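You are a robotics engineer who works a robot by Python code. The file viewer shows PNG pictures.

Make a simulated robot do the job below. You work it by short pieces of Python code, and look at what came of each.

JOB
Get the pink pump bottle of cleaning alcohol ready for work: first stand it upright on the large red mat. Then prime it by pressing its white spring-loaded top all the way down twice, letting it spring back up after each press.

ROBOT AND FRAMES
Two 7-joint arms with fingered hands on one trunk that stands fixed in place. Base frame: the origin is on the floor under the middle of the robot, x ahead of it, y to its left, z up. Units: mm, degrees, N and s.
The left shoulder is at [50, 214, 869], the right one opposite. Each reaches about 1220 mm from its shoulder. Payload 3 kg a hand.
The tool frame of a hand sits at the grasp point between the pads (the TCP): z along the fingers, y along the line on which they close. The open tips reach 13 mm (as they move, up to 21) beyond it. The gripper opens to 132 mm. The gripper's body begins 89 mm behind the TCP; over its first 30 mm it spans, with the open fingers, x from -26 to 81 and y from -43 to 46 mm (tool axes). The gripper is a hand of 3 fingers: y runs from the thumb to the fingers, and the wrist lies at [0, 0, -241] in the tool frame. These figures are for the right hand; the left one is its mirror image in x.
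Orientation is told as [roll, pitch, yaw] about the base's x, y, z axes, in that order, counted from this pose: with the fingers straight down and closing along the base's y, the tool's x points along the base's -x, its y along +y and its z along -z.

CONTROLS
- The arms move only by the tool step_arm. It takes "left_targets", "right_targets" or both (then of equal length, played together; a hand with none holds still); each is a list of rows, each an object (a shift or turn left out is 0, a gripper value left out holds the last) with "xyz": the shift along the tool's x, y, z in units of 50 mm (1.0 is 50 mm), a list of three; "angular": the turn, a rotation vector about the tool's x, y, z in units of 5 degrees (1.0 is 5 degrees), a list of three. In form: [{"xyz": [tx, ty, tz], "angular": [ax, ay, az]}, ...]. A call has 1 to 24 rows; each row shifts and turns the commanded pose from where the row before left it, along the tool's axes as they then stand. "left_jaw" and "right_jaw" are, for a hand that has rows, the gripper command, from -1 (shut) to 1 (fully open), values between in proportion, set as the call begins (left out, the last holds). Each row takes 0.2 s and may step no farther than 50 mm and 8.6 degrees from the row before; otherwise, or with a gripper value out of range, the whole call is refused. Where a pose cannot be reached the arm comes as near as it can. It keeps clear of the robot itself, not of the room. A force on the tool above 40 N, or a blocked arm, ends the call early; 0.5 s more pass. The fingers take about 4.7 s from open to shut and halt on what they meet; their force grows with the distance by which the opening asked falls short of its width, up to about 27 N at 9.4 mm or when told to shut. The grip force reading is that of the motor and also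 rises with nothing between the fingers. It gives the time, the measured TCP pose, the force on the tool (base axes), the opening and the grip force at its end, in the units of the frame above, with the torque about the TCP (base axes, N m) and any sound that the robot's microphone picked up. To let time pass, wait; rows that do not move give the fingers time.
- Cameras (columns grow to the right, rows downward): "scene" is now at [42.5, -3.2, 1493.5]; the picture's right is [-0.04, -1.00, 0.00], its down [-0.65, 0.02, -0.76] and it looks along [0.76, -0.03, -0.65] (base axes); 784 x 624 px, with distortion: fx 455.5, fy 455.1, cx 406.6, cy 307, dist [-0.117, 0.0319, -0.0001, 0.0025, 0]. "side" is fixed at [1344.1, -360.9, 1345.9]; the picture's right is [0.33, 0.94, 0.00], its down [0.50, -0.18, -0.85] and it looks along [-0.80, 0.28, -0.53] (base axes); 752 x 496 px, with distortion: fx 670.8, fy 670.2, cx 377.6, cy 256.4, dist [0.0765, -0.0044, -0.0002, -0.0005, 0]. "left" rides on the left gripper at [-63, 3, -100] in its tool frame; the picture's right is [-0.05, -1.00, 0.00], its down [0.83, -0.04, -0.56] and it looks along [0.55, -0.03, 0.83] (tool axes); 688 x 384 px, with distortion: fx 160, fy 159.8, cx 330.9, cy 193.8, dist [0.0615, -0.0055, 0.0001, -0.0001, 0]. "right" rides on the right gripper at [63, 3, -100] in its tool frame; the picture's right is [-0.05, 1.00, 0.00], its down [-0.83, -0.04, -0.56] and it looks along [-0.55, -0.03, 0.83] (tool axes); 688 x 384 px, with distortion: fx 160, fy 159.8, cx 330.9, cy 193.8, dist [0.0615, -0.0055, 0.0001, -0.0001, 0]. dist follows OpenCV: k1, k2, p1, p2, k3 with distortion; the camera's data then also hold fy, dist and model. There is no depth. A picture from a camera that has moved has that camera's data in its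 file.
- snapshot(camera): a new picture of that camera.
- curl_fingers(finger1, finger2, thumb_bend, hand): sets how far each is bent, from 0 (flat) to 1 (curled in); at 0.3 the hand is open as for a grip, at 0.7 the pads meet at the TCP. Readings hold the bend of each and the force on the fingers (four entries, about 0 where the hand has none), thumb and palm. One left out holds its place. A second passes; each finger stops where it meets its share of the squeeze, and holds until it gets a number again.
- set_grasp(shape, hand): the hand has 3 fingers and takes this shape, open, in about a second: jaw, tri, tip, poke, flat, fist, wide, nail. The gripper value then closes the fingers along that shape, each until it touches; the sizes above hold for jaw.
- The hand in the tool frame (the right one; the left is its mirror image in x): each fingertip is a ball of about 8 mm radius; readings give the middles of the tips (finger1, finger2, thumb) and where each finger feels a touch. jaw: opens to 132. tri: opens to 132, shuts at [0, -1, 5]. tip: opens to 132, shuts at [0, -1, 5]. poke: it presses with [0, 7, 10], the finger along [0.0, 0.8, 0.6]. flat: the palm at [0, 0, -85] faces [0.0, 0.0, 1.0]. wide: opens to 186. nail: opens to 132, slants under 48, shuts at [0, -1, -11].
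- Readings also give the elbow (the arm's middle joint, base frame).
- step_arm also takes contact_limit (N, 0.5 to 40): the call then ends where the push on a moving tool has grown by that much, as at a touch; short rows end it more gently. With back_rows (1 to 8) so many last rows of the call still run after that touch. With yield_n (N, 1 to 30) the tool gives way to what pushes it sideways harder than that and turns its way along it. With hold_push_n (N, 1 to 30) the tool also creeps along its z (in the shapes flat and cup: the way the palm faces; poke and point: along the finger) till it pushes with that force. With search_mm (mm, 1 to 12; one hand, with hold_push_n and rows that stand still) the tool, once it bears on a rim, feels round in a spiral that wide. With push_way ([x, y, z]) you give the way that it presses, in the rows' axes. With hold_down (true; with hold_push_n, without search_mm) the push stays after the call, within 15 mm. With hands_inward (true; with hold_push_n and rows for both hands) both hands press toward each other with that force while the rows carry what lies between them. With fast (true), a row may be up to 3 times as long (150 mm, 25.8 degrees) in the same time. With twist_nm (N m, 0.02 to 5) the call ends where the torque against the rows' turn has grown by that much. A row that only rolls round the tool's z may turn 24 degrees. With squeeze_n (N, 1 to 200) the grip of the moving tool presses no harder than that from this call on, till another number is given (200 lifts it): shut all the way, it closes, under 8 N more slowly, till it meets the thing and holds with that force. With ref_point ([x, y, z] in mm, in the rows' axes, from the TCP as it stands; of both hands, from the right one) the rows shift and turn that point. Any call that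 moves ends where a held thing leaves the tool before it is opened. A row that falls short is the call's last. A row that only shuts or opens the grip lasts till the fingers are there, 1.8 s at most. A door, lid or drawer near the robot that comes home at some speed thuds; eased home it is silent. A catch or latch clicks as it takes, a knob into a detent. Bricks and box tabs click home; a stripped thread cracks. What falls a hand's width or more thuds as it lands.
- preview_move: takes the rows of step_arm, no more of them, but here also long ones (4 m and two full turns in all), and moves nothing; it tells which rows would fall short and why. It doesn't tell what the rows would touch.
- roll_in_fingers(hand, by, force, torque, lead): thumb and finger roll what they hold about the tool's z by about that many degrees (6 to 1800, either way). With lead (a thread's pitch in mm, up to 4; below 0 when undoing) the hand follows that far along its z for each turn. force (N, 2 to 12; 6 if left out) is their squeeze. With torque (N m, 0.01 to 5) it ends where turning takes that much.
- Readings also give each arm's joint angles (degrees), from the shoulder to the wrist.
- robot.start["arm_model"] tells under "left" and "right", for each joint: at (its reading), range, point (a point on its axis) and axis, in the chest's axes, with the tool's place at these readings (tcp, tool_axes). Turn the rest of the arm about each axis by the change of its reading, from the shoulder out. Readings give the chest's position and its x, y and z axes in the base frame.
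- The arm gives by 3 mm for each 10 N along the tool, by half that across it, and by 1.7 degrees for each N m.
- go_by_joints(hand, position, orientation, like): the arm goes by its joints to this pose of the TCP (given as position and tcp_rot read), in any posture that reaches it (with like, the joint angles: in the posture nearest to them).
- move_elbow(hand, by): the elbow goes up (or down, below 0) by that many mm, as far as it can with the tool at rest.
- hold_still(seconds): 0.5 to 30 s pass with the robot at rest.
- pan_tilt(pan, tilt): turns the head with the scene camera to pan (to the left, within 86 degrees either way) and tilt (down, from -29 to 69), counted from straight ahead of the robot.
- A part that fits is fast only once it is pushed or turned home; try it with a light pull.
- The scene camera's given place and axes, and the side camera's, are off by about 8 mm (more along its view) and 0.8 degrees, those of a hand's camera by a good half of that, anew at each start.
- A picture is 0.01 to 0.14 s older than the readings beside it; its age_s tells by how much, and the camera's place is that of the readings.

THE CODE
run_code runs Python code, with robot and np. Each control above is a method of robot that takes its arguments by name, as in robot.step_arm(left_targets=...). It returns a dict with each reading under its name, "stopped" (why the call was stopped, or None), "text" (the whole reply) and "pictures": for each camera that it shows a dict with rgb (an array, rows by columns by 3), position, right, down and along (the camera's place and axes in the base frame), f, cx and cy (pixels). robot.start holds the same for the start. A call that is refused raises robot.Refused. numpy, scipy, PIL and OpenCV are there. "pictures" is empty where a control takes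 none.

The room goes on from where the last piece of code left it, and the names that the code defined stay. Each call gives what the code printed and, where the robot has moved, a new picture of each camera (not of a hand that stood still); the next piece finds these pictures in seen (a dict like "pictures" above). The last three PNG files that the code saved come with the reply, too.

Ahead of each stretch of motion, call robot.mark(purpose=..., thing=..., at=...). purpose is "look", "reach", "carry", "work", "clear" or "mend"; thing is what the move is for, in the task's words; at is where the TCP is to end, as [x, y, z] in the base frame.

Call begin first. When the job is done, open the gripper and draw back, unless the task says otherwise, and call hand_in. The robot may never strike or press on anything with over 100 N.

Request:
begin()

```text
The code runs in /workdir/runs/start0.
time: 0.0
left_position: [658.0, 194.1, 1039.7]
left_tcp_rot: [0.0, 0.0, -10.0]
left_contact_force: [-0.4, -1.9, -0.1]
left_wrist_torque: [0.01, -0.01, -0.02]
left_width: 132.1
left_grasp_force: 0.1
left_shape: jaw
left_bend: [0.3, 0.3, 0.3]
left_finger forces: [0.0, 0.0, 0.0, 0.1, 0.0, 0.1]
left_fingertips: [[-11.7, 74.1, 4.8], [12.0, 74.0, 4.8], [0.1, -74.7, 3.9]]
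left_joint angles: [-0.9, 11.1, -0.6, 14.6, 1.1, 29.4, 81.6]
left_elbow: [416.1, 202.6, 1389.8]
right_position: [602.5, -369.3, 1023.0]
right_tcp_rot: [0.0, 0.0, -10.0]
right_contact_force: [-0.4, 0.1, -0.4]
right_wrist_torque: [0.01, 0.04, 0.0]
right_width: 131.7
right_grasp_force: 0.0
right_shape: jaw
right_bend: [0.3, 0.3, 0.3]
right_finger forces: [0.0, 0.0, 0.0, 0.0, 0.1, 0.0]
right_fingertips: [[11.8, 74.2, 4.0], [-13.0, 74.3, 4.6], [0.3, -75.1, 4.0]]
right_joint angles: [5.4, 9.1, 8.0, 17.6, -14.4, 27.2, -90.7]
right_elbow: [371.7, -324.5, 1396.5]
chest position: [-0.4, -0.9, 954.0]
chest axes: [[1.0, 0.0, 0.0], [0.0, 1.0, 0.0], [0.0, 0.0, 1.0]]
head pan, tilt: [-2.0, 40.6]
at 0 s; pictures: scene, right, left, side
```

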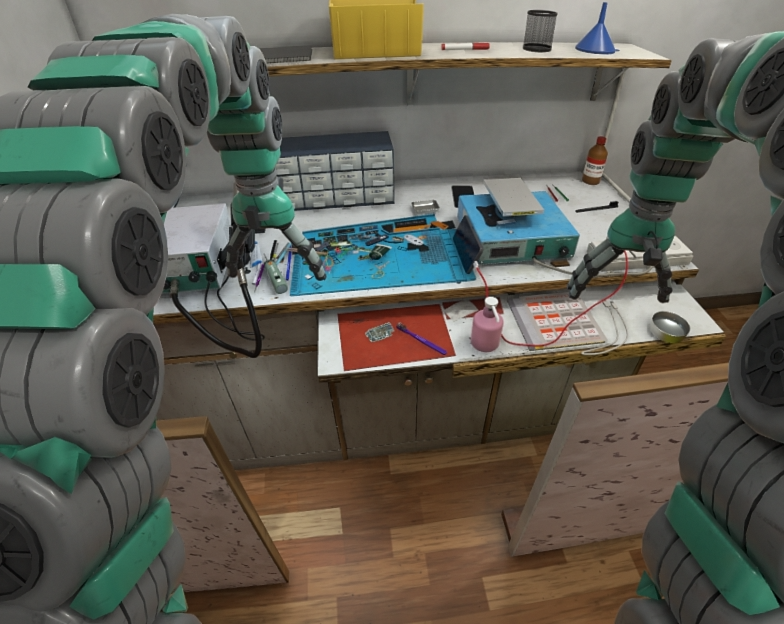

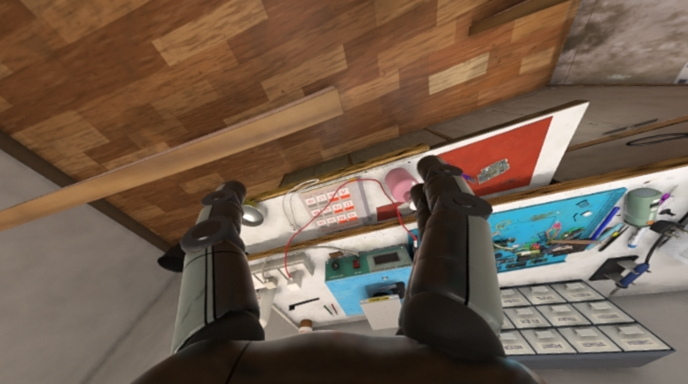

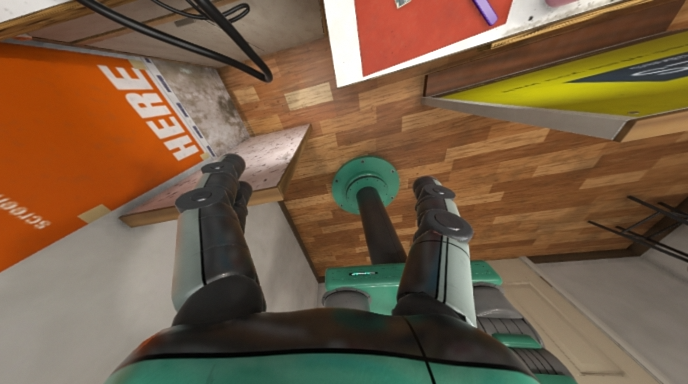

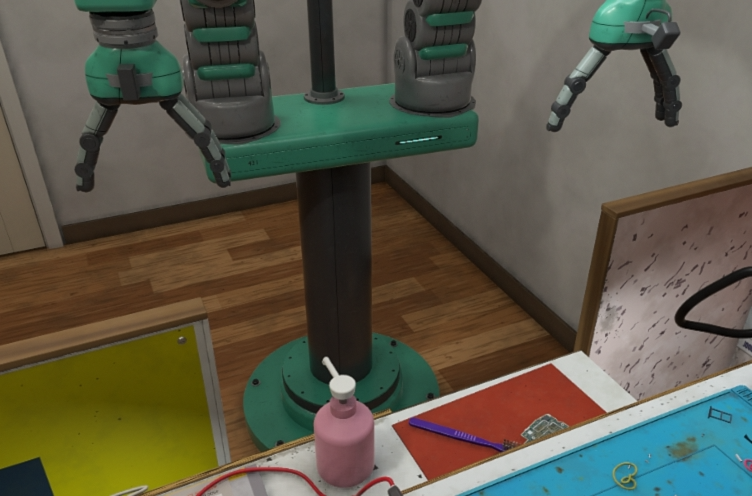

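```python
import cv2, numpy as np
from PIL import Image
S=robot.start
print(S.keys())
for k,p in S['pictures'].items():
    print(k,{a:(b if a!='rgb' else b.shape) for a,b in p.items()})
print(S['arm_model'])
def crop(p,box,s,name):
    im=Image.fromarray(p['rgb']).crop(box)
    im=im.resize((im.width*s,im.height*s),Image.BICUBIC); im.save(name)
P=S['pictures']
crop(P['scene'],(320,260,560,390),5,'a.png')
crop(P['side'],(280,330,620,496),4,'b.png')
crop(P['right'],(340,100,600,260),4,'c.png')
```

```text
dict_keys(['stopped', 'text', 'time', 'left_position', 'left_tcp_rot', 'left_contact_force', 'left_wrist_torque', 'left_width', 'left_grasp_force', 'left_shape', 'left_bend', 'left_finger forces', 'left_fingertips', 'left_joint angles', 'left_elbow', 'right_position', 'right_tcp_rot', 'right_contact_force', 'right_wrist_torque', 'right_width', 'right_grasp_force', 'right_shape', 'right_bend', 'right_finger forces', 'right_fingertips', 'right_joint angles', 'right_elbow', 'chest position', 'chest axes', 'head pan, tilt', 'pictures', 'arm_model'])
scene {'position': array([  42.5,   -3.2, 1493.5]), 'right': array([-0.035 , -0.9994,  0.    ]), 'down': array([-0.6508,  0.0228, -0.7589]), 'along': array([ 0.7584, -0.0265, -0.6512]), 'f': 455.5, 'cx': 406.6, 'cy': 307.0, 'fy': 455.1, 'dist': array([-1.17e-01,  3.19e-02, -1.00e-04,  2.50e-03,  0.00e+00]), 'model': 'radial', 'age_s': 0.048, 'rgb': (624, 784, 3)}
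right {'position': array([ 542. , -355.1, 1120.9]), 'right': array([2.242e-01, 9.745e-01, 3.000e-04]), 'down': array([ 0.8106, -0.1867,  0.555 ]), 'along': array([ 0.5409, -0.1242, -0.8319]), 'f': 160.0, 'cx': 330.9, 'cy': 193.8, 'fy': 159.8, 'dist': array([ 0.0615, -0.0055,  0.0001, -0.0001,  0.    ]), 'model': 'radial', 'age_s': 0.052, 'rgb': (384, 688, 3)}
left {'position': array([ 721.2,  185.5, 1142.2]), 'right': array([-0.1214, -0.9926,  0.0015]), 'down': array([-0.8247,  0.1017,  0.5565]), 'along': array([-0.5525,  0.0663, -0.8309]), 'f': 160.0, 'cx': 330.9, 'cy': 193.8, 'fy': 159.8, 'dist': array([ 0.0615, -0.0055,  0.0001, -0.0001,  0.    ]), 'model': 'radial', 'age_s': 0.021, 'rgb': (384, 688, 3)}
side {'position': array([1344.1, -360.9, 1345.9]), 'right': array([0.3347, 0.9423, 0.    ]), 'down': array([ 0.5023, -0.1784, -0.8461]), 'along': array([-0.7973,  0.2832, -0.5331]), 'f': 670.8, 'cx': 377.6, 'cy': 256.4, 'fy': 670.2, 'dist': array([ 0.0765, -0.0044, -0.0002, -0.0005,  0.    ]), 'model': 'radial', 'age_s': 0.05, 'rgb': (496, 752, 3)}
{'left': {'at': [-0.93, 11.11, -0.64, 14.58, 1.07, 29.45, 81.62], 'range': [[-141.0, 141.0], [-24.0, 37.0], [-36.0, 36.0], [-17.0, 37.0], [-164.0, 164.0], [-39.0, 39.0], [-172.0, 172.0]], 'point': [[50.0, 213.7, -85.0], [93.2, 213.0, 144.5], [176.5, 210.8, 271.1], [415.2, 200.9, 437.0], [490.9, 198.8, 434.8], [658.4, 194.1, 327.8], [658.4, 194.1, 267.8]], 'axis': [[0.0, 0.0, 1.0], [0.0488, 2.9996, 0.0], [-1.6707, 0.0272, 1.0992], [0.1141, 3.9977, 0.0745], [-0.9992, 0.028, 0.0289], [0.084, 2.9988, 0.0001], [0.0001, 0.0, 1.0]], 'slides': [False, False, False, False, False, False, False], 'tcp': [658.4, 194.1, 86.5], 'tool_axes': [[-0.9849, 0.1733, 0.0001], [0.1733, 0.9849, 0.0], [-0.0001, 0.0, -1.0]]}, 'right': {'at': [5.39,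 9.05, 8.01, 17.64, -14.38, 27.22, -90.74], 'range': [[-141.0, 141.0], [-24.0, 37.0], [-36.0, 36.0], [-17.0, 37.0], [-164.0, 164.0], [-39.0, 39.0], [-172.0, 172.0]], 'point': [[50.0, -213.8, -85.0], [85.3, -217.1, 146.8], [152.8, -234.1, 281.0], [370.4, -325.4, 441.5], [444.1, -339.4, 430.4], [602.3, -369.3, 309.5], [602.2, -369.3, 249.5]], 'axis': [[0.0, 0.0, -1.0], [0.2818, 2.9867, 0.0], [1.7716, -0.1672, -0.9129], [0.8628, 3.7804, 0.9821], [0.9721, -0.1841, -0.1455], [0.5581, 2.9476, -0.0003], [-0.0002, -0.0001, -1.0]], 'slides': [False, False, False, False, False, False, False], 'tcp': [602.2, -369.3, 68.1], 'tool_axes': [[-0.9849, 0.1733, 0.0002], [0.1733, 0.9849, -0.0001], [-0.0002, -0.0001, -1.0]]}}
at 0 s; pictures: a.png, b.png, c.png
```

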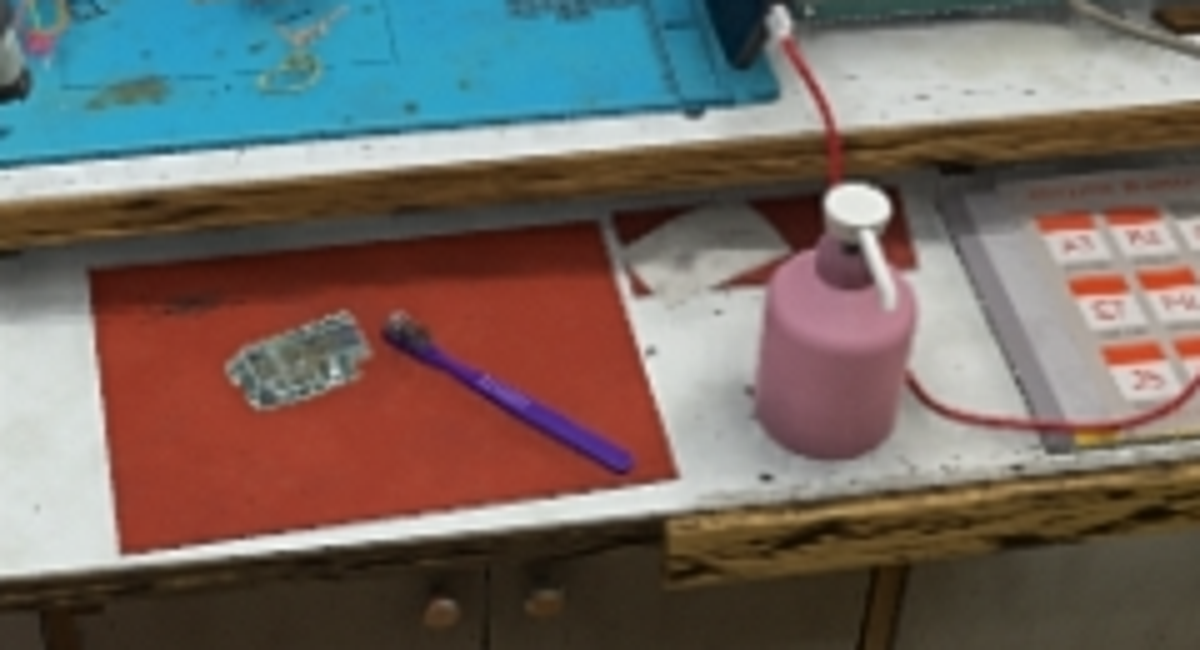

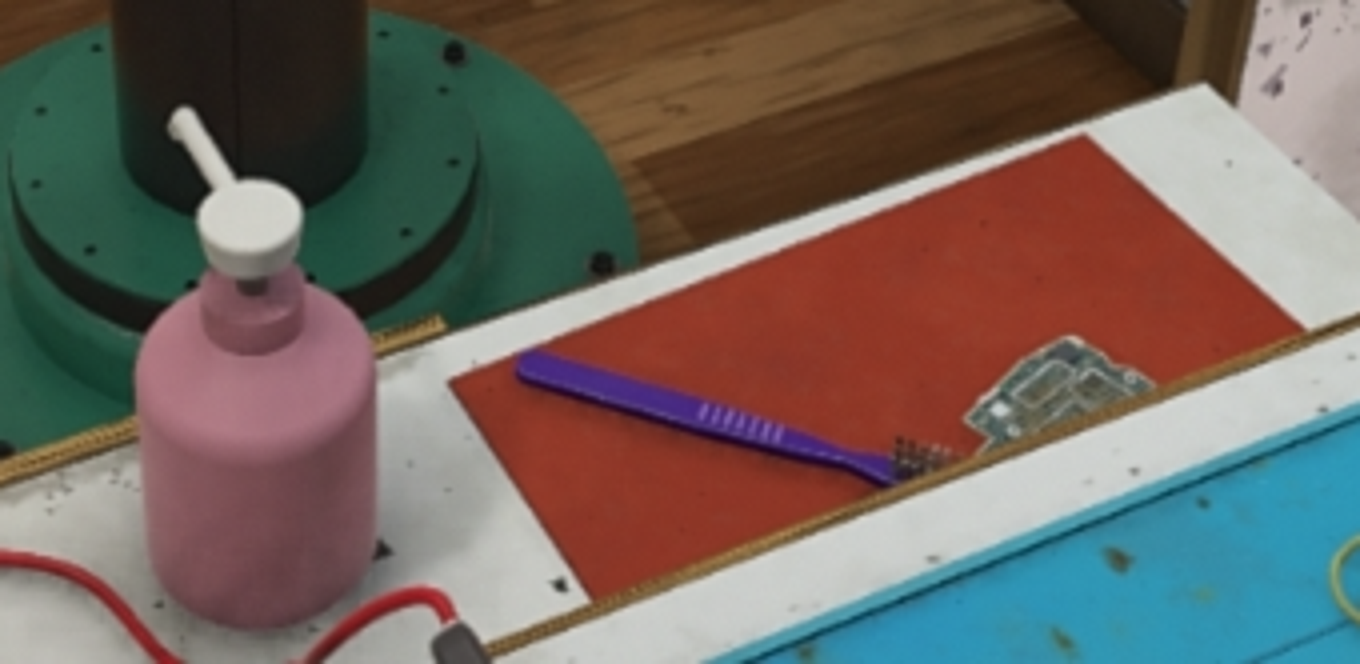

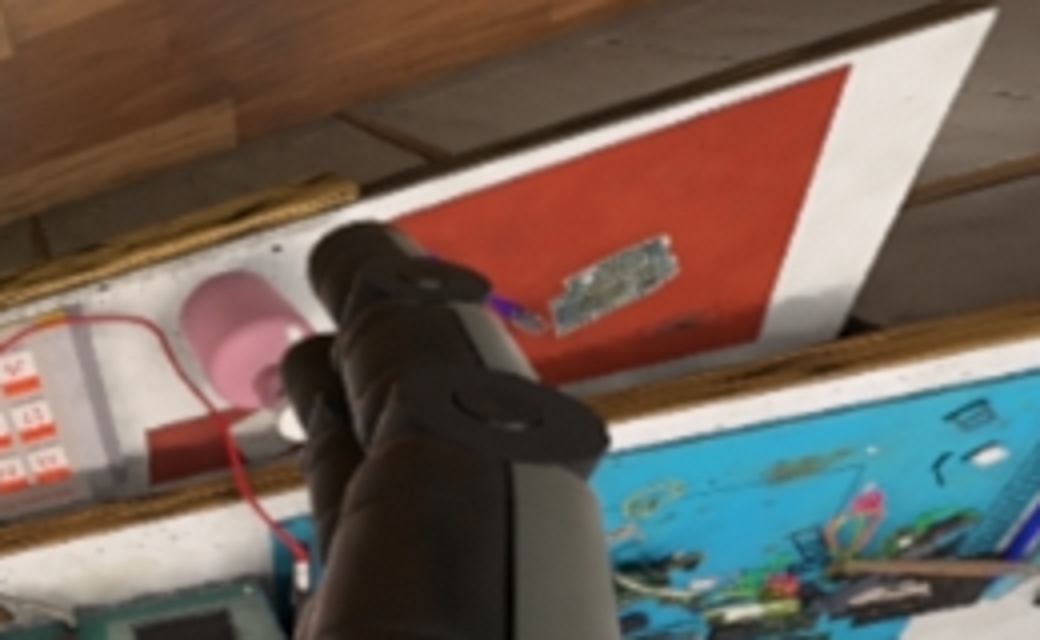

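```python
from scipy.spatial.transform import Rotation as Rot
def ray(p,u,v):
    K=np.array([[p['f'],0,p['cx']],[0,p['fy'],p['cy']],[0,0,1]])
    x,y=cv2.undistortPointsIter(np.array([[[u,v]]],float),K,np.array(p['dist']),None,None,(3,100,1e-9))[0,0]
    d=x*p['right']+y*p['down']+p['along']
    return np.array(p['position']),d/np.linalg.norm(d)
def tri(*rs):
    A=np.zeros((3,3));b=np.zeros(3)
    for o,d in rs:
        M=np.eye(3)-np.outer(d,d);A+=M;b+=M@o
    X=np.linalg.solve(A,b)
    return X.round(1),[round(float(np.linalg.norm(np.cross(X-o,d))),1) for o,d in rs]
def onz(p,u,v,z):
    o,d=ray(p,u,v);return (o+d*(z-o[2])/d[2]).round(1)
def proj(p,X):
    X=np.atleast_2d(X).astype(float)
    K=np.array([[p['f'],0,p['cx']],[0,p['fy'],p['cy']],[0,0,1]])
    R=np.array([p['right'],p['down'],p['along']])
    return cv2.projectPoints((X-p['position'])@R.T,np.zeros(3),np.zeros(3),K,np.array(p['dist']))[0][:,0]
sc=lambda x,y:ray(P['scene'],320+(x+.5)/5-.5,260+(y+.5)/5-.5)
sd=lambda x,y:ray(P['side'],280+(x+.5)/4-.5,330+(y+.5)/4-.5)
rt=lambda x,y:ray(P['right'],340+(x+.5)/4-.5,100+(y+.5)/4-.5)
print('top',tri(sc(858,204),sd(250,213)))
print('nozzle tip',tri(sc(889,298),sd(181,118)))
print('mat FL',tri(sc(121,553),sd(1087,133)),tri(sc(121,553),sd(1087,133),rt(851,65),ray(P['left'],363,76)))
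print('mat FR',tri(sc(679,478),sd(448,381)))
print('mat BL',tri(sc(89,269),rt(757,341)))
print('brush end',tri(sc(628,465),sd(522,365)))
print('board corner',tri(sc(257,409),sd(1075,337),rt(668,237)))
print('shelf FL',tri(ray(P['scene'],318,376),sd(1204,82),rt(997,7),ray(P['left'],337,87)))
crop(P['left'],(300,0,620,130),4,'a.png')
crop(P['scene'],(440,240,700,380),5,'b.png')
crop(P['side'],(120,400,440,496),4,'c.png')
```

```text
top (array([ 818.6, -217.6,  841.5]), [2.5, 2.5])
nozzle tip (array([ 765. , -222.6,  832.9]), [2.8, 2.8])
mat FL (array([739.6, 115.8, 708.1]), [0.6, 0.6]) (array([730.4, 115.7, 703.6]), [10.1, 5.4, 9.4, 4.8])
mat FR (array([ 776.7, -142.2,  710.4]), [1.6, 1.6])
mat BL (array([921.4, 143.1, 707.1]), [11.7, 11.7])
brush end (array([ 782. , -118.8,  714.6]), [1.2, 1.2])
board corner (array([820.3,  56.9, 706.2]), [9.3, 3.0, 10.7])
shelf FL (array([717.9, 173.5, 700.7]), [9.5, 4.9, 9.2, 4.2])
at 0 s; pictures: a.png, b.png, c.png
```

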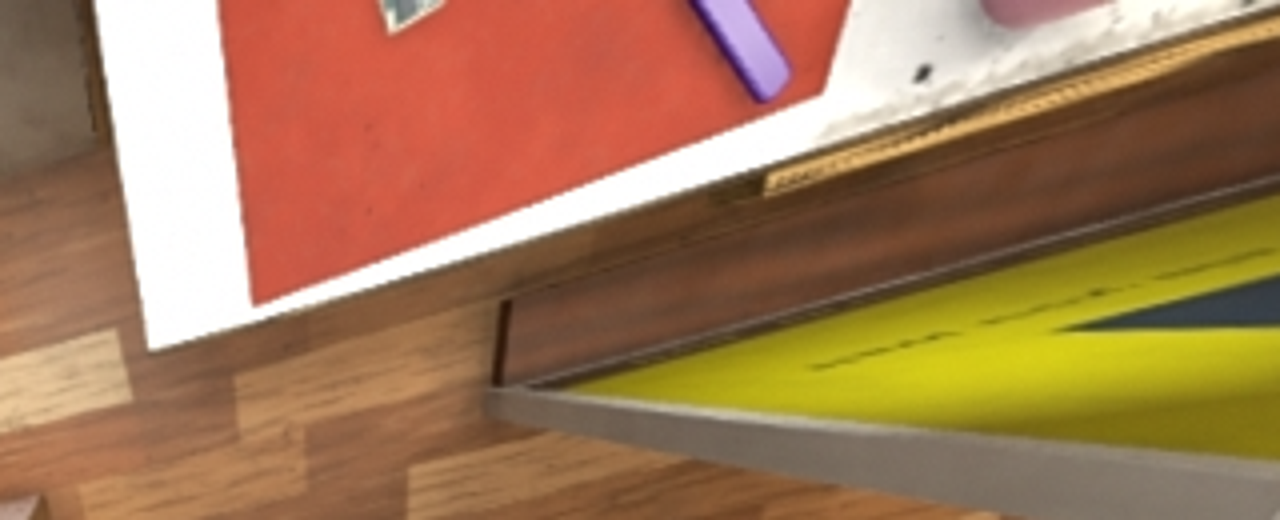

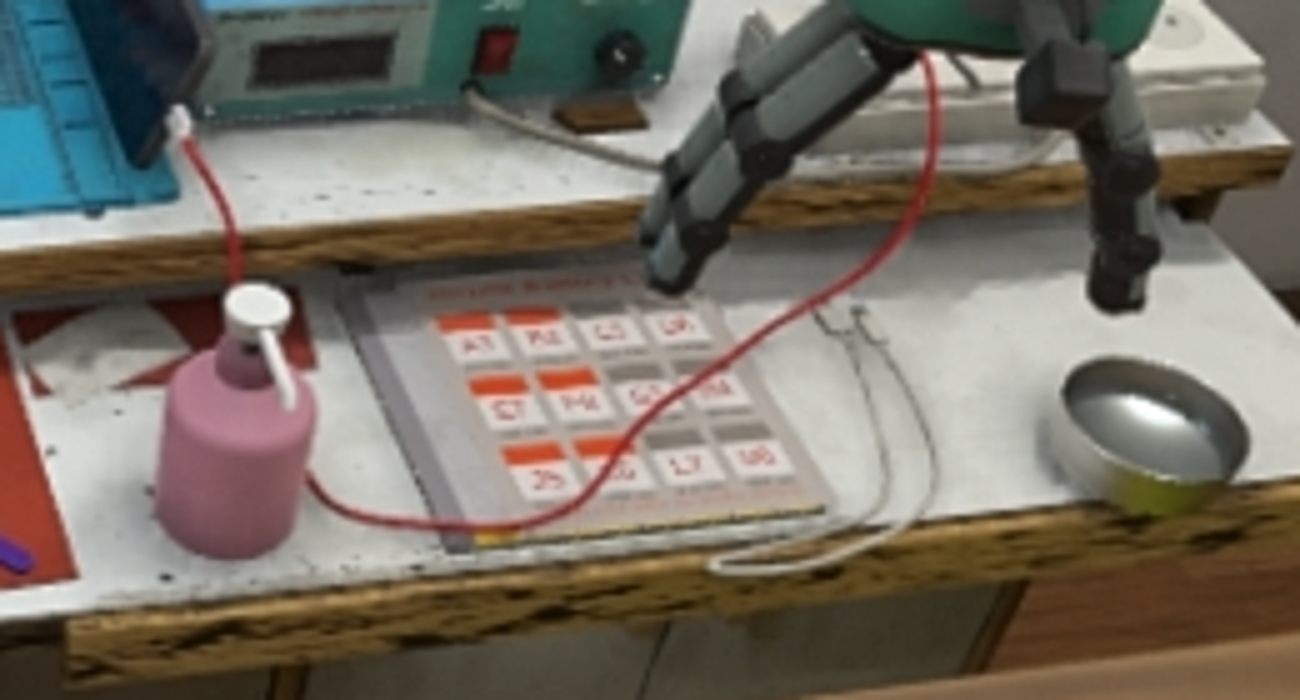

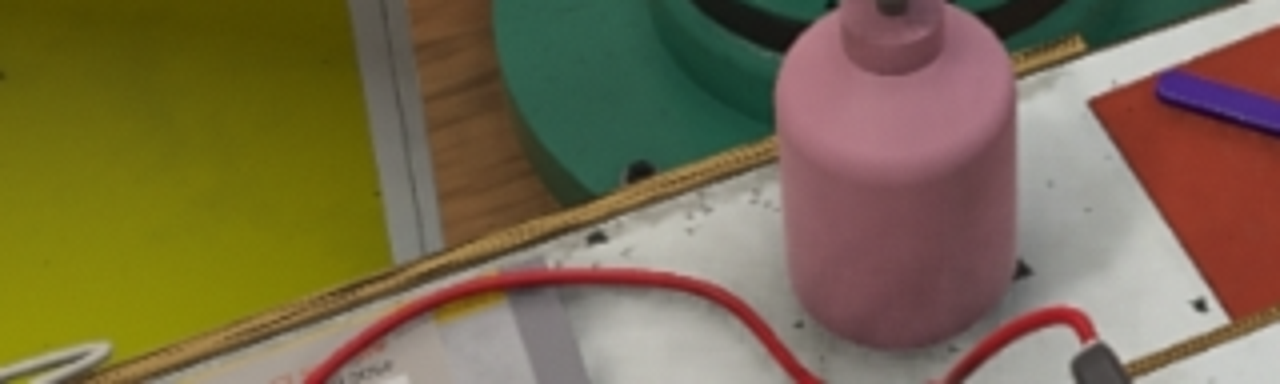

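```python
R0=np.diag([-1.,1,-1])
def Rof(rpy): return Rot.from_euler('xyz',rpy,degrees=True).as_matrix()@R0
def rpyof(R): return Rot.from_matrix(R@R0.T).as_euler('xyz',degrees=True)
print(Rof([0,0,-10]).T)
tips={}
for h in('left','right'):
    tips[h]=np.array(S[h+'_position'])+np.array(S[h+'_fingertips'])@Rof(S[h+'_tcp_rot']).T
    print(h,tips[h],proj(P['scene'],tips[h]),proj(P['side'],tips[h]))
def cropm(p,box,s,pts=None):
    im=Image.fromarray(p['rgb']).crop(box)
    im=np.array(im.resize((im.width*s,im.height*s),Image.BICUBIC))
    if pts is not None:
        for u,v in pts:
            cv2.circle(im,(int(round((u+.5-box[0])*s-.5)),int(round((v+.5-box[1])*s-.5))),2,(255,255,0),-1)
    return im
allt=np.vstack([tips['left'],tips['right']])
Image.fromarray(np.vstack([cropm(P['side'],(60,130,260,210),6,proj(P['side'],allt)),cropm(P['side'],(520,70,720,150),6,proj(P['side'],allt))])).save('a.png')
Image.fromarray(np.vstack([cropm(P['scene'],(200,235,350,295),8,proj(P['scene'],allt)),cropm(P['scene'],(550,255,700,315),8,proj(P['scene'],allt))])).save('b.png')
```

```text
[[-0.98480775  0.17364818  0.        ]
 [ 0.17364818  0.98480775  0.        ]
 [ 0.          0.         -1.        ]]
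left [[ 682.38958068  265.04257082 1034.9       ]
 [ 659.03227211  269.05955185 1034.9       ]
 [ 644.93000035  120.55222567 1035.8       ]] [[239.55553295 271.16659661]
 [233.90442434 279.35087463]
 [319.41182378 281.77667438]] [[665.99270957 114.82213493]
 [656.3547799  108.52010018]
 [550.43858297 119.01163096]]
right [[ 603.7639633  -294.17821623 1019.        ]
 [ 628.20456039 -298.38621026 1018.4       ]
 [ 589.16357953 -443.2069678  1019.        ]] [[570.92660904 299.8517016 ]
 [568.83600221 290.85716274]
 [659.20683254 303.56823319]] [[218.29884517 164.15174022]
 [217.81844256 173.67060471]
 [ 78.56969885 176.8398953 ]]
at 0 s; pictures: a.png, b.png
```

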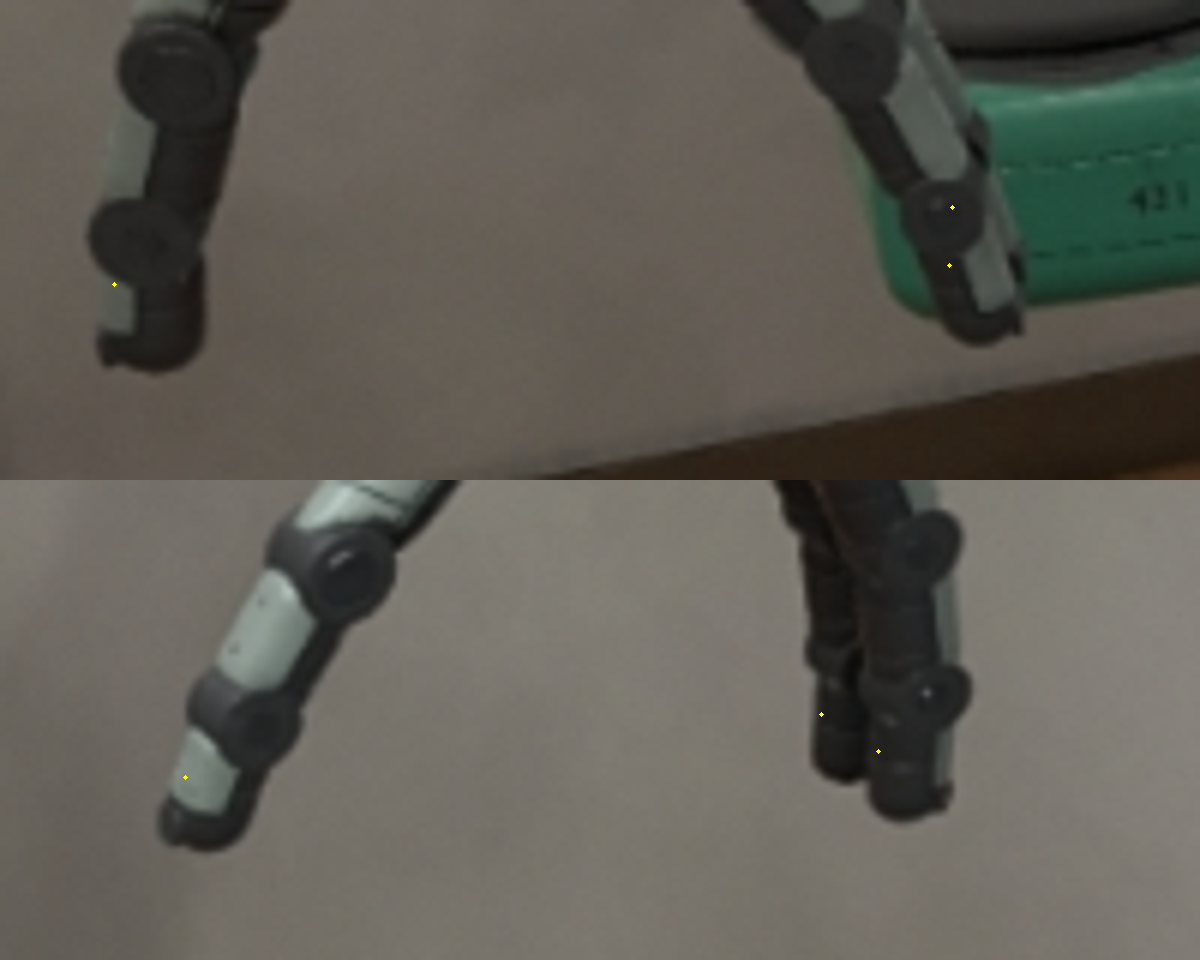

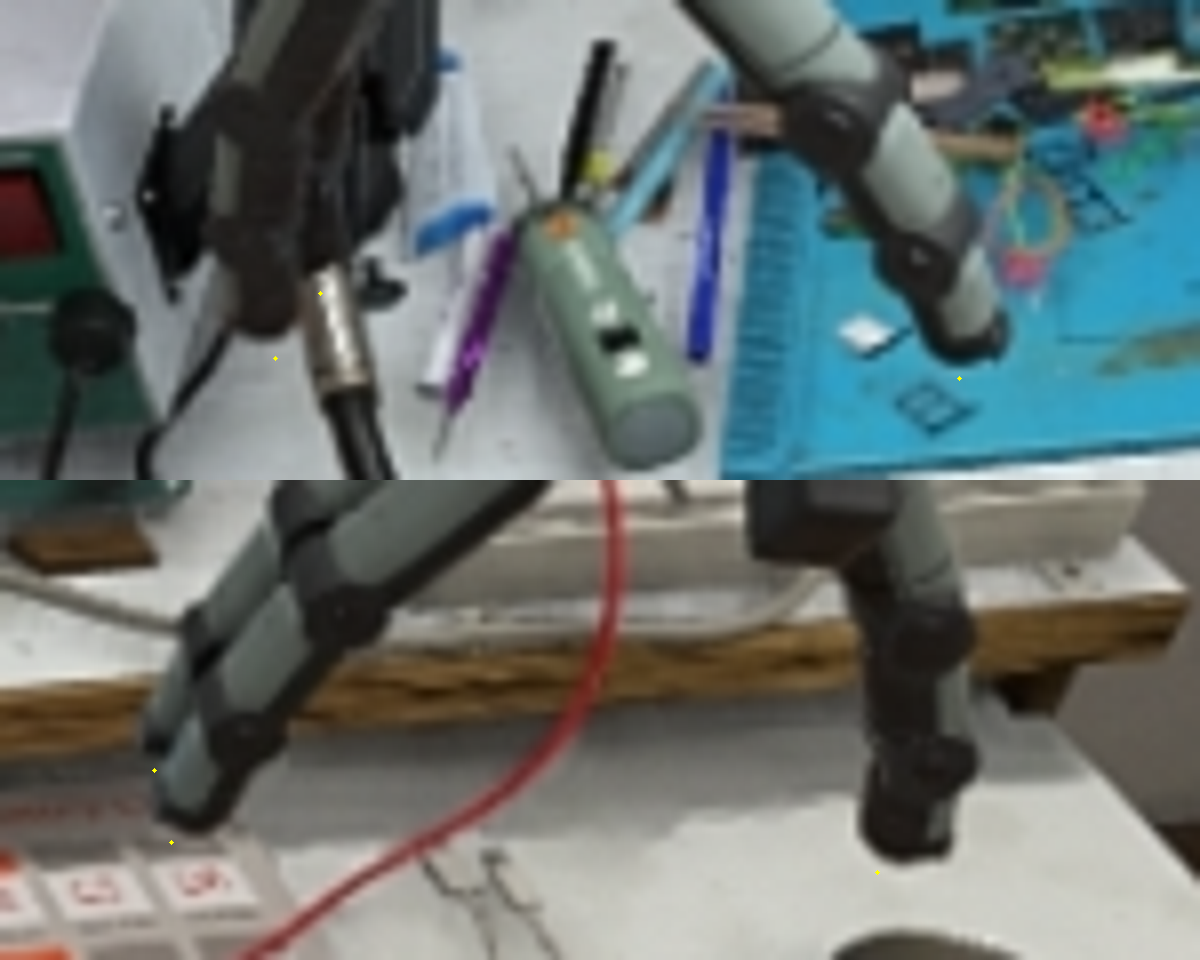

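```python
from scipy.optimize import least_squares
def uv(o,s,x,y): return (o[0]+(x+.5)/s-.5,o[1]+(y+.5)/s-.5)
A=lambda x,y:uv((320,260),5,x,y); B=lambda x,y:uv((280,330),4,x,y); C=lambda x,y:uv((340,100),4,x,y); D=lambda x,y:uv((300,0),4,x,y)
views={'scene':('scene',P['scene']),'side':('side',P['side']),'right':('right',P['right']),'left':('left',P['left'])}
known=[('side',tips['right'][2],uv((60,130),6,160,328)),('side',tips['right'][1],uv((60,130),6,978,307)),
('side',tips['left'][2],uv((520,70),6,210,332)),('side',tips['left'][0],uv((520,70),6,902,307)),('side',tips['left'][1],uv((520,70),6,845,269)),
('scene',tips['left'][1],uv((200,235),8,264,304)),('scene',tips['left'][2],uv((200,235),8,958,327)),
('scene',tips['right'][0],uv((550,255),8,193,318)),('scene',tips['right'][2],uv((550,255),8,900,342))]
obs={'top':{'scene':A(858,204),'side':B(250,213)},
'noz':{'scene':A(889,298),'side':B(181,118)},
'mFL':{'scene':A(121,553),'side':B(1087,133),'right':C(851,65),'left':D(253,306)},
'mFR':{'scene':A(679,478),'side':B(448,381),'left':D(823,92)},
'mBL':{'scene':A(89,269),'right':C(757,341)},
'brush':{'scene':A(626,464),'side':B(525,365),'left':D(773,86)},
'pcb':{'scene':A(257,409),'side':B(1075,337),'right':C(668,237),'left':D(391,34)},
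'sFL':{'side':B(1204,82),'right':C(997,7),'left':D(148,351)},
'spot':{'scene':A(766,477),'left':D(923,72)},
'spot2':{'scene':A(651,351),'side':B(560,584)},
}
flat=['mFL','mFR','mBL','sFL','spot','spot2']
cams=['scene','side','right','left']
def corr(p,c):
    R=np.array([p['right'],p['down'],p['along']]).T
    q=dict(p);q['position']=np.array(p['position'])+R@c[:3]
    R2=R@Rot.from_rotvec(np.radians(c[3:])).as_matrix()
    q['right'],q['down'],q['along']=R2.T
    return q
def BA():
    names=list(obs)
    X0=[tri(*[ray(views[v][1],*o) for v,o in obs[n].items()])[0] for n in names]
    def res(x):
        cs={c:x[6*i:6*i+6] for i,c in enumerate(cams)};X=x[24:].reshape(-1,3)
        V={v:corr(p,cs[c]) for v,(c,p) in views.items()}
        r=[]
        for v,Xk,o in known: r+=list((proj(V[v],Xk)[0]-o)/0.8)
        for n,Xn in zip(names,X):
            for v,o in obs[n].items(): r+=list((proj(V[v],Xn)[0]-o)/0.5)
        zs=np.array([X[names.index(n)][2] for n in flat]); r+=list((zs-zs.mean())/1.)
        for c in cams:
            k=1 if c in('scene','side') else .6
            r+=list(cs[c]/(k*np.array([5,5,8,.5,.5,.5])))
        return np.array(r)
    s=least_squares(res,np.r_[np.zeros(24),np.ravel(X0)])
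    print('cost',s.cost,len(s.fun),np.abs(s.fun).max())
    cs={c:s.x[6*i:6*i+6] for i,c in enumerate(cams)}
    for c in cs: print(c,cs[c].round(2))
    X=dict(zip(names,s.x[24:].reshape(-1,3)))
    for n in X: print(n,X[n].round(1))
    return cs,X
CS,X=BA()
Q={c:corr(P[c],CS[c]) for c in cams}
```

```text
cost 13.852330610770926 102 1.5815637687496746
scene [-1.74  2.97  7.14 -0.55  0.05 -0.04]
side [ 2.3  -2.17 -3.17  0.36 -0.53  0.06]
right [ 0.78  2.5  -4.28 -0.03  0.22  0.39]
left [-1.78  2.72 -5.41 -0.04 -0.    0.13]
top [ 804.  -215.9  836.9]
noz [ 750.5 -221.3  829.5]
mFL [725.9 115.6 706.6]
mFR [ 763.2 -141.6  706.7]
mBL [917.9 144.8 706.3]
brush [ 768.4 -116.8  710.6]
pcb [812.7  56.6 709. ]
sFL [713.7 172.8 705.5]
spot [ 762.7 -181.7  706.1]
spot2 [ 848.6 -137.7  706.1]
at 0 s; pictures: none, as the robot has not moved
```

```python
def ortho(p,z,x0=680,x1=1000,y0=-380,y1=220,s=2):
    xs=np.arange(x1,x0,-1/s);ys=np.arange(y1,y0,-1/s)
    G=np.stack(np.meshgrid(xs,ys,indexing='ij'),-1).reshape(-1,2)
    m=proj(p,np.c_[G,np.full(len(G),z)]).reshape(len(xs),len(ys),2).astype(np.float32)
    im=cv2.remap(p['rgb'],m[...,0],m[...,1],cv2.INTER_CUBIC)
    for x in range(700,x1,50):
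        cv2.line(im,(0,(x1-x)*s),(im.shape[1],(x1-x)*s),(0,255,0),1);cv2.putText(im,str(x),(2,(x1-x)*s-2),0,.45,(255,255,0),1)
    for y in range(-350,y1,50):
        cv2.line(im,((y1-y)*s,0),((y1-y)*s,im.shape[0]),(0,255,0),1);cv2.putText(im,str(y),((y1-y)*s+2,12),0,.45,(255,255,0),1)
    return im
Image.fromarray(ortho(Q['scene'],707)).save('a.png')
def circ(c,r,z,n=36):
    t=np.linspace(0,2*np.pi,n,endpoint=False);return np.c_[c[0]+r*np.cos(t),c[1]+r*np.sin(t),np.full(n,z)]
bc=X['top'][:2]
def model(bc): return np.vstack([circ(bc,35,708),circ(bc,35,783),circ(bc,14.5,812,18),circ(bc,14.5,837,18)])
M=model(bc)
Image.fromarray(np.hstack([cropm(Q['side'],(295,346,395,496),6,proj(Q['side'],M)),cropm(Q['scene'],(462,285,512,360),12,proj(Q['scene'],M))])).save('b.png')
print('plug',tri(ray(Q['scene'],*uv((440,240),5,186,138)),ray(Q['right'],*C(301,558))))
print('panel R corner',tri(ray(Q['scene'],577,383),ray(Q['side'],203,299)))
print('panel L corner',tri(ray(Q['scene'],207,417),ray(Q['side'],610,209)))
```

```text
plug (array([ 943. , -206.6,  823.2]), [2.4, 2.4])
panel R corner (array([ 573.1, -341.1,  825.9]), [0.3, 0.3])
panel L corner (array([522.6, 337.7, 816.4]), [1.9, 1.9])
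at 0 s; pictures: a.png, b.png
```

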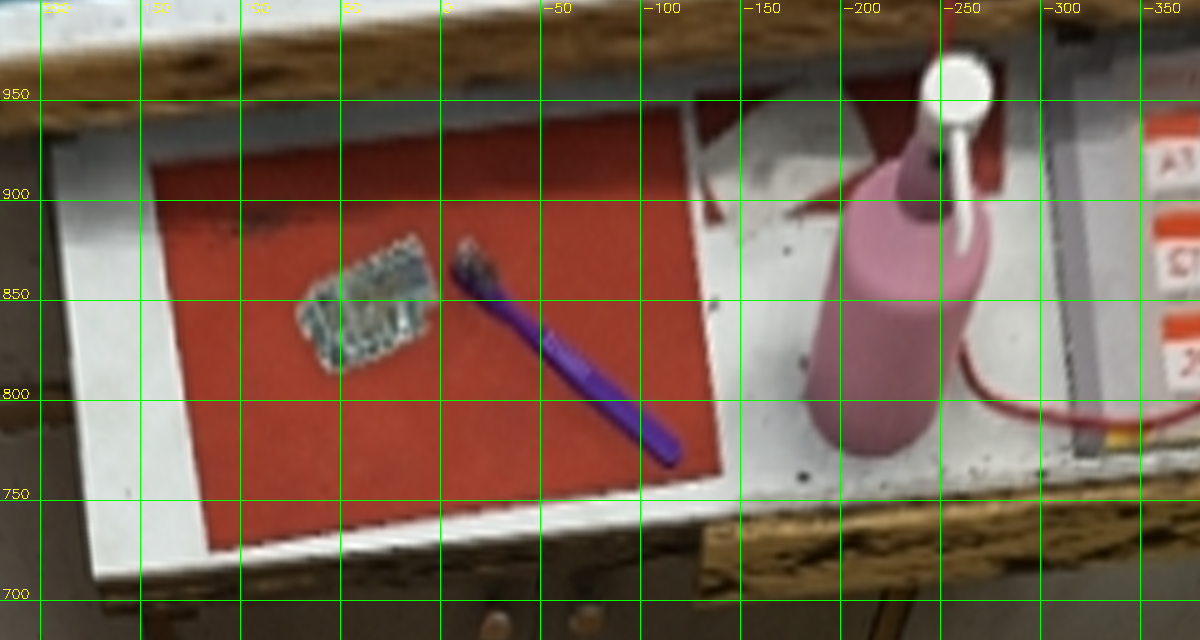

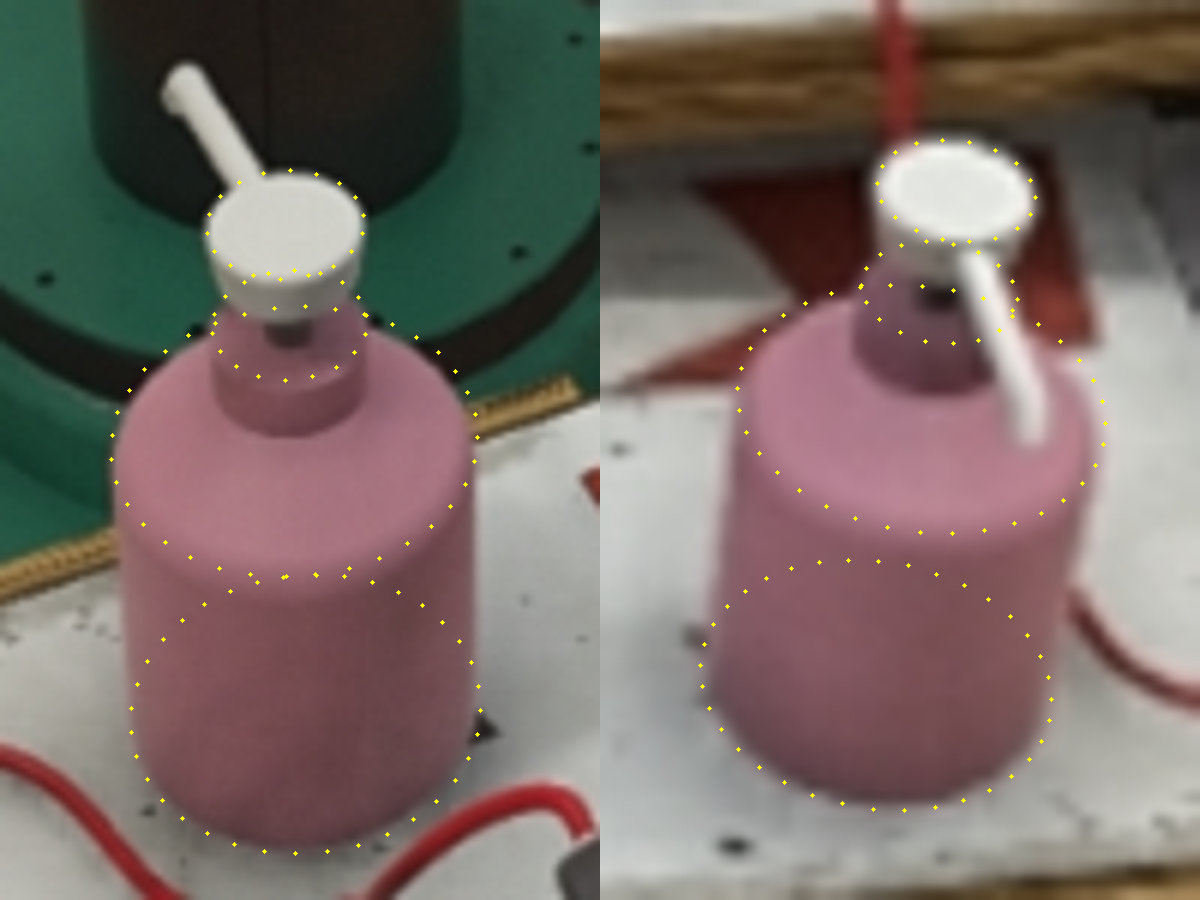

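```python
from scipy.spatial.transform import Slerp
last=S
def show(r,h='right'):
    global last; last=r
    print('t',r['time'],'stopped',r['stopped'])
    for k in('position','tcp_rot','contact_force','wrist_torque','width','grasp_force','finger forces','fingertips'): print(' ',k,r.get(h+'_'+k))
def cur(h='right'): return np.array(last[h+'_position'],float),Rof(last[h+'_tcp_rot'])
def torows(p,R,poses):
    rows=[]
    for p2,R2 in poses:
        rows.append({'xyz':(R.T@(p2-p)/50).tolist(),'angular':(np.degrees(Rot.from_matrix(R.T@R2).as_rotvec())/5).tolist()});p,R=p2,R2
    return rows
def bez(pts,R1,R2,n):
    pts=np.array(pts,float);out=[];sl=Slerp([0,1],Rot.from_matrix([R1,R2]))
    for i in range(1,n+1):
        u=i/n;t=.25*u+.75*(3*u*u-2*u**3);q=pts.copy()
        while len(q)>1:q=q[:-1]*(1-t)+q[1:]*t
        out.append((q[0],sl(min(t,1)).as_matrix()))
    return out
p,R=cur();Rg=Rof([0,0,15]);Rp=Rof([0,0,-35])
rows=torows(p,R,[(np.array([804,-216,880.]),Rg),(np.array([804,-216,770.]),Rg),(np.array([797,-110,820.]),Rof([0,0,-10])),(np.array([790,-12,770.]),Rp),(np.array([790,-12,900.]),Rp)])
print(robot.preview_move(right_targets=rows)['text'])
# bench edge: intersect planes from two views
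def plane(p,a,b):
    o,d1=ray(p,*a);_,d2=ray(p,*b);n=np.cross(d1,d2);return n,n@o
n,c=plane(Q['side'],B(500,662),B(1350,331))
for a in(A(10,206),A(600,153),A(1100,107)):
    o,d=ray(Q['scene'],*a);print('bench edge',(o+d*(c-n@o)/(n@d)).round())
E=lambda x,y:uv((120,400),4,x,y)
print('cable if on shelf',[onz(Q['side'],*E(*a),709) for a in[(560,275),(690,285),(760,330),(805,378)]])
print([onz(Q['right'],*C(*a),709) for a in[(90,317),(150,325),(175,365),(215,410)]])
```

```text
every row is in reach
right fingertips at the last pose, as now bent (base frame): [[822.0, 56.0, 894.0], [842.0, 42.0, 894.0], [747.0, -73.0, 895.0]]
bench edge [885. 173. 778.]
bench edge [ 915. -114.  779.]
bench edge [ 942. -372.  780.]
cable if on shelf [array([ 777. , -314.5,  709. ]), array([ 793.8, -278.9,  709. ]), array([ 816.6, -263.3,  709. ]), array([ 837.2, -255.3,  709. ])]
[array([ 783.5, -313.2,  709. ]), array([ 800.6, -270.9,  709. ]), array([ 840.7, -254.8,  709. ]), array([ 892., -226.,  709.])]
at 0 s; pictures: scene, side
```

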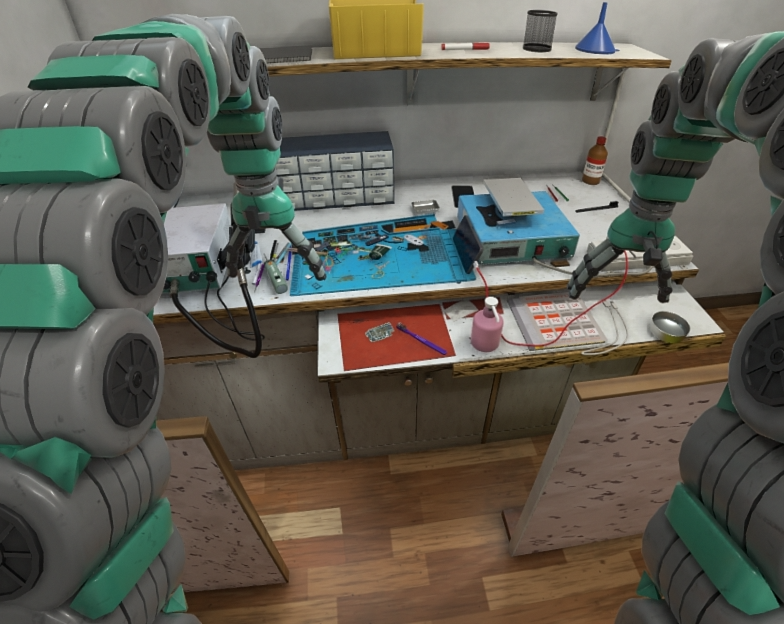

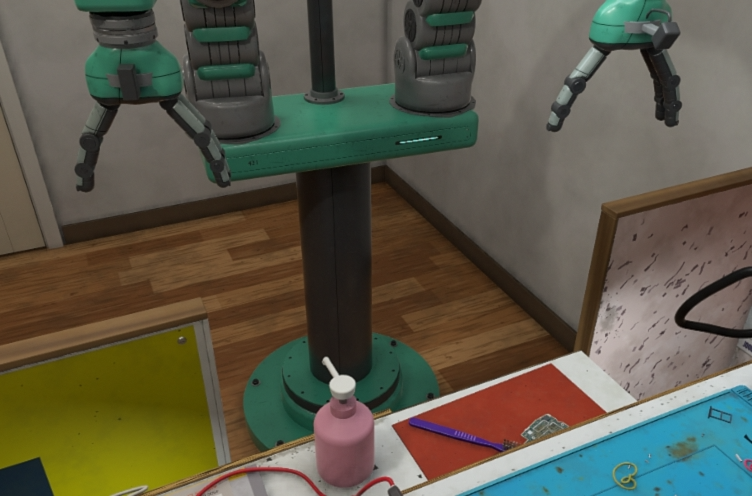

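```python
p,R=cur()
robot.mark(purpose='reach',thing='pink pump bottle',at=[804,-216,770])
r=robot.step_arm(right_targets=torows(p,R,bez([p,[720,-280,1000],[804,-216,960],[804,-216,865]],R,Rg,12)),right_jaw=0.55)
show(r)
```

```text
t 2.8 stopped None
  position [802.8, -216.6, 863.9]
  tcp_rot [0.0, 0.2, 14.8]
  contact_force [-0.7, 0.1, 0.3]
  wrist_torque [0.03, 0.06, -0.03]
  width 100.1
  grasp_force 0.0
  finger forces [0.0, 0.0, 0.0, 0.1, 0.0, 0.0]
  fingertips [[12.0, 59.7, 4.3], [-12.5, 59.0, 5.2], [0.0, -60.4, 4.1]]
at 3 s; pictures: scene, right, side
```

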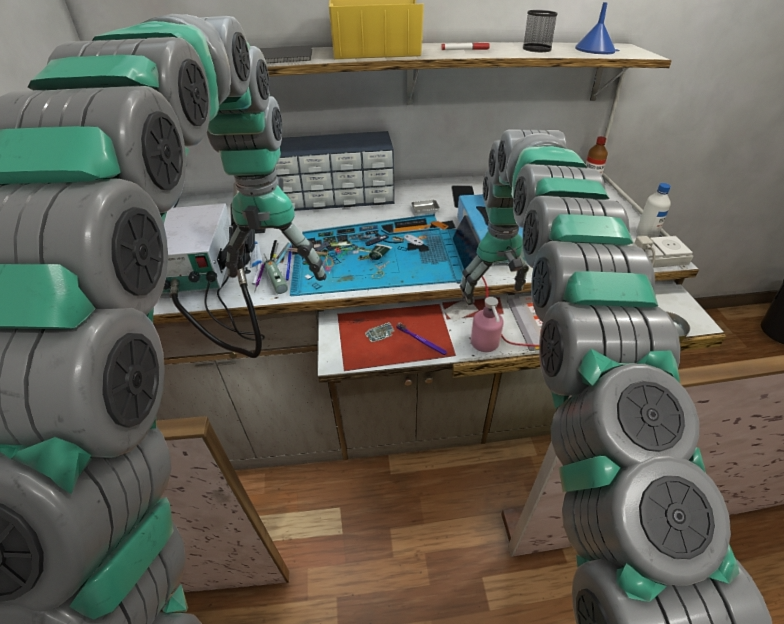

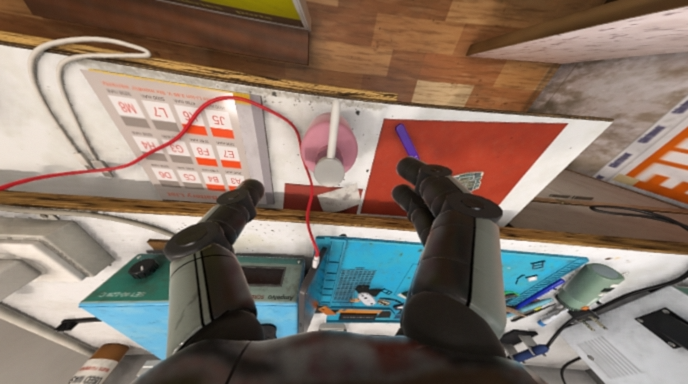

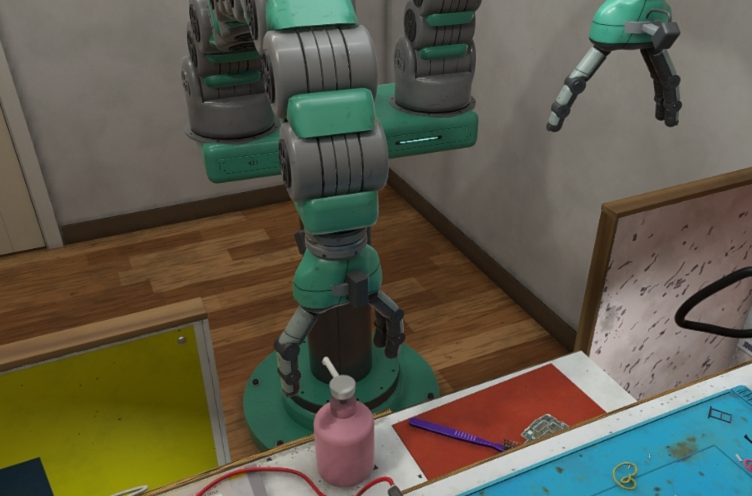

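```python
P2=dict(seen)
q=corr(P2['right'],CS['right'])
p,R=cur();t2=p+np.array(last['right_fingertips'])@R.T
pts=np.vstack([model(bc),[X[n] for n in X],t2])
Image.fromarray(cropm(q,(220,80,460,220),5,proj(q,pts))).save('a.png')
q=corr(P2['side'],CS['side'])
Image.fromarray(cropm(q,(260,230,430,420),5,proj(q,t2))).save('b.png')
q=corr(P2['right'],CS['right'])
Image.fromarray(cropm(q,(400,90,640,230),5,proj(q,pts))).save('c.png')
```

```text
at 3 s; pictures: a.png, b.png, c.png
```

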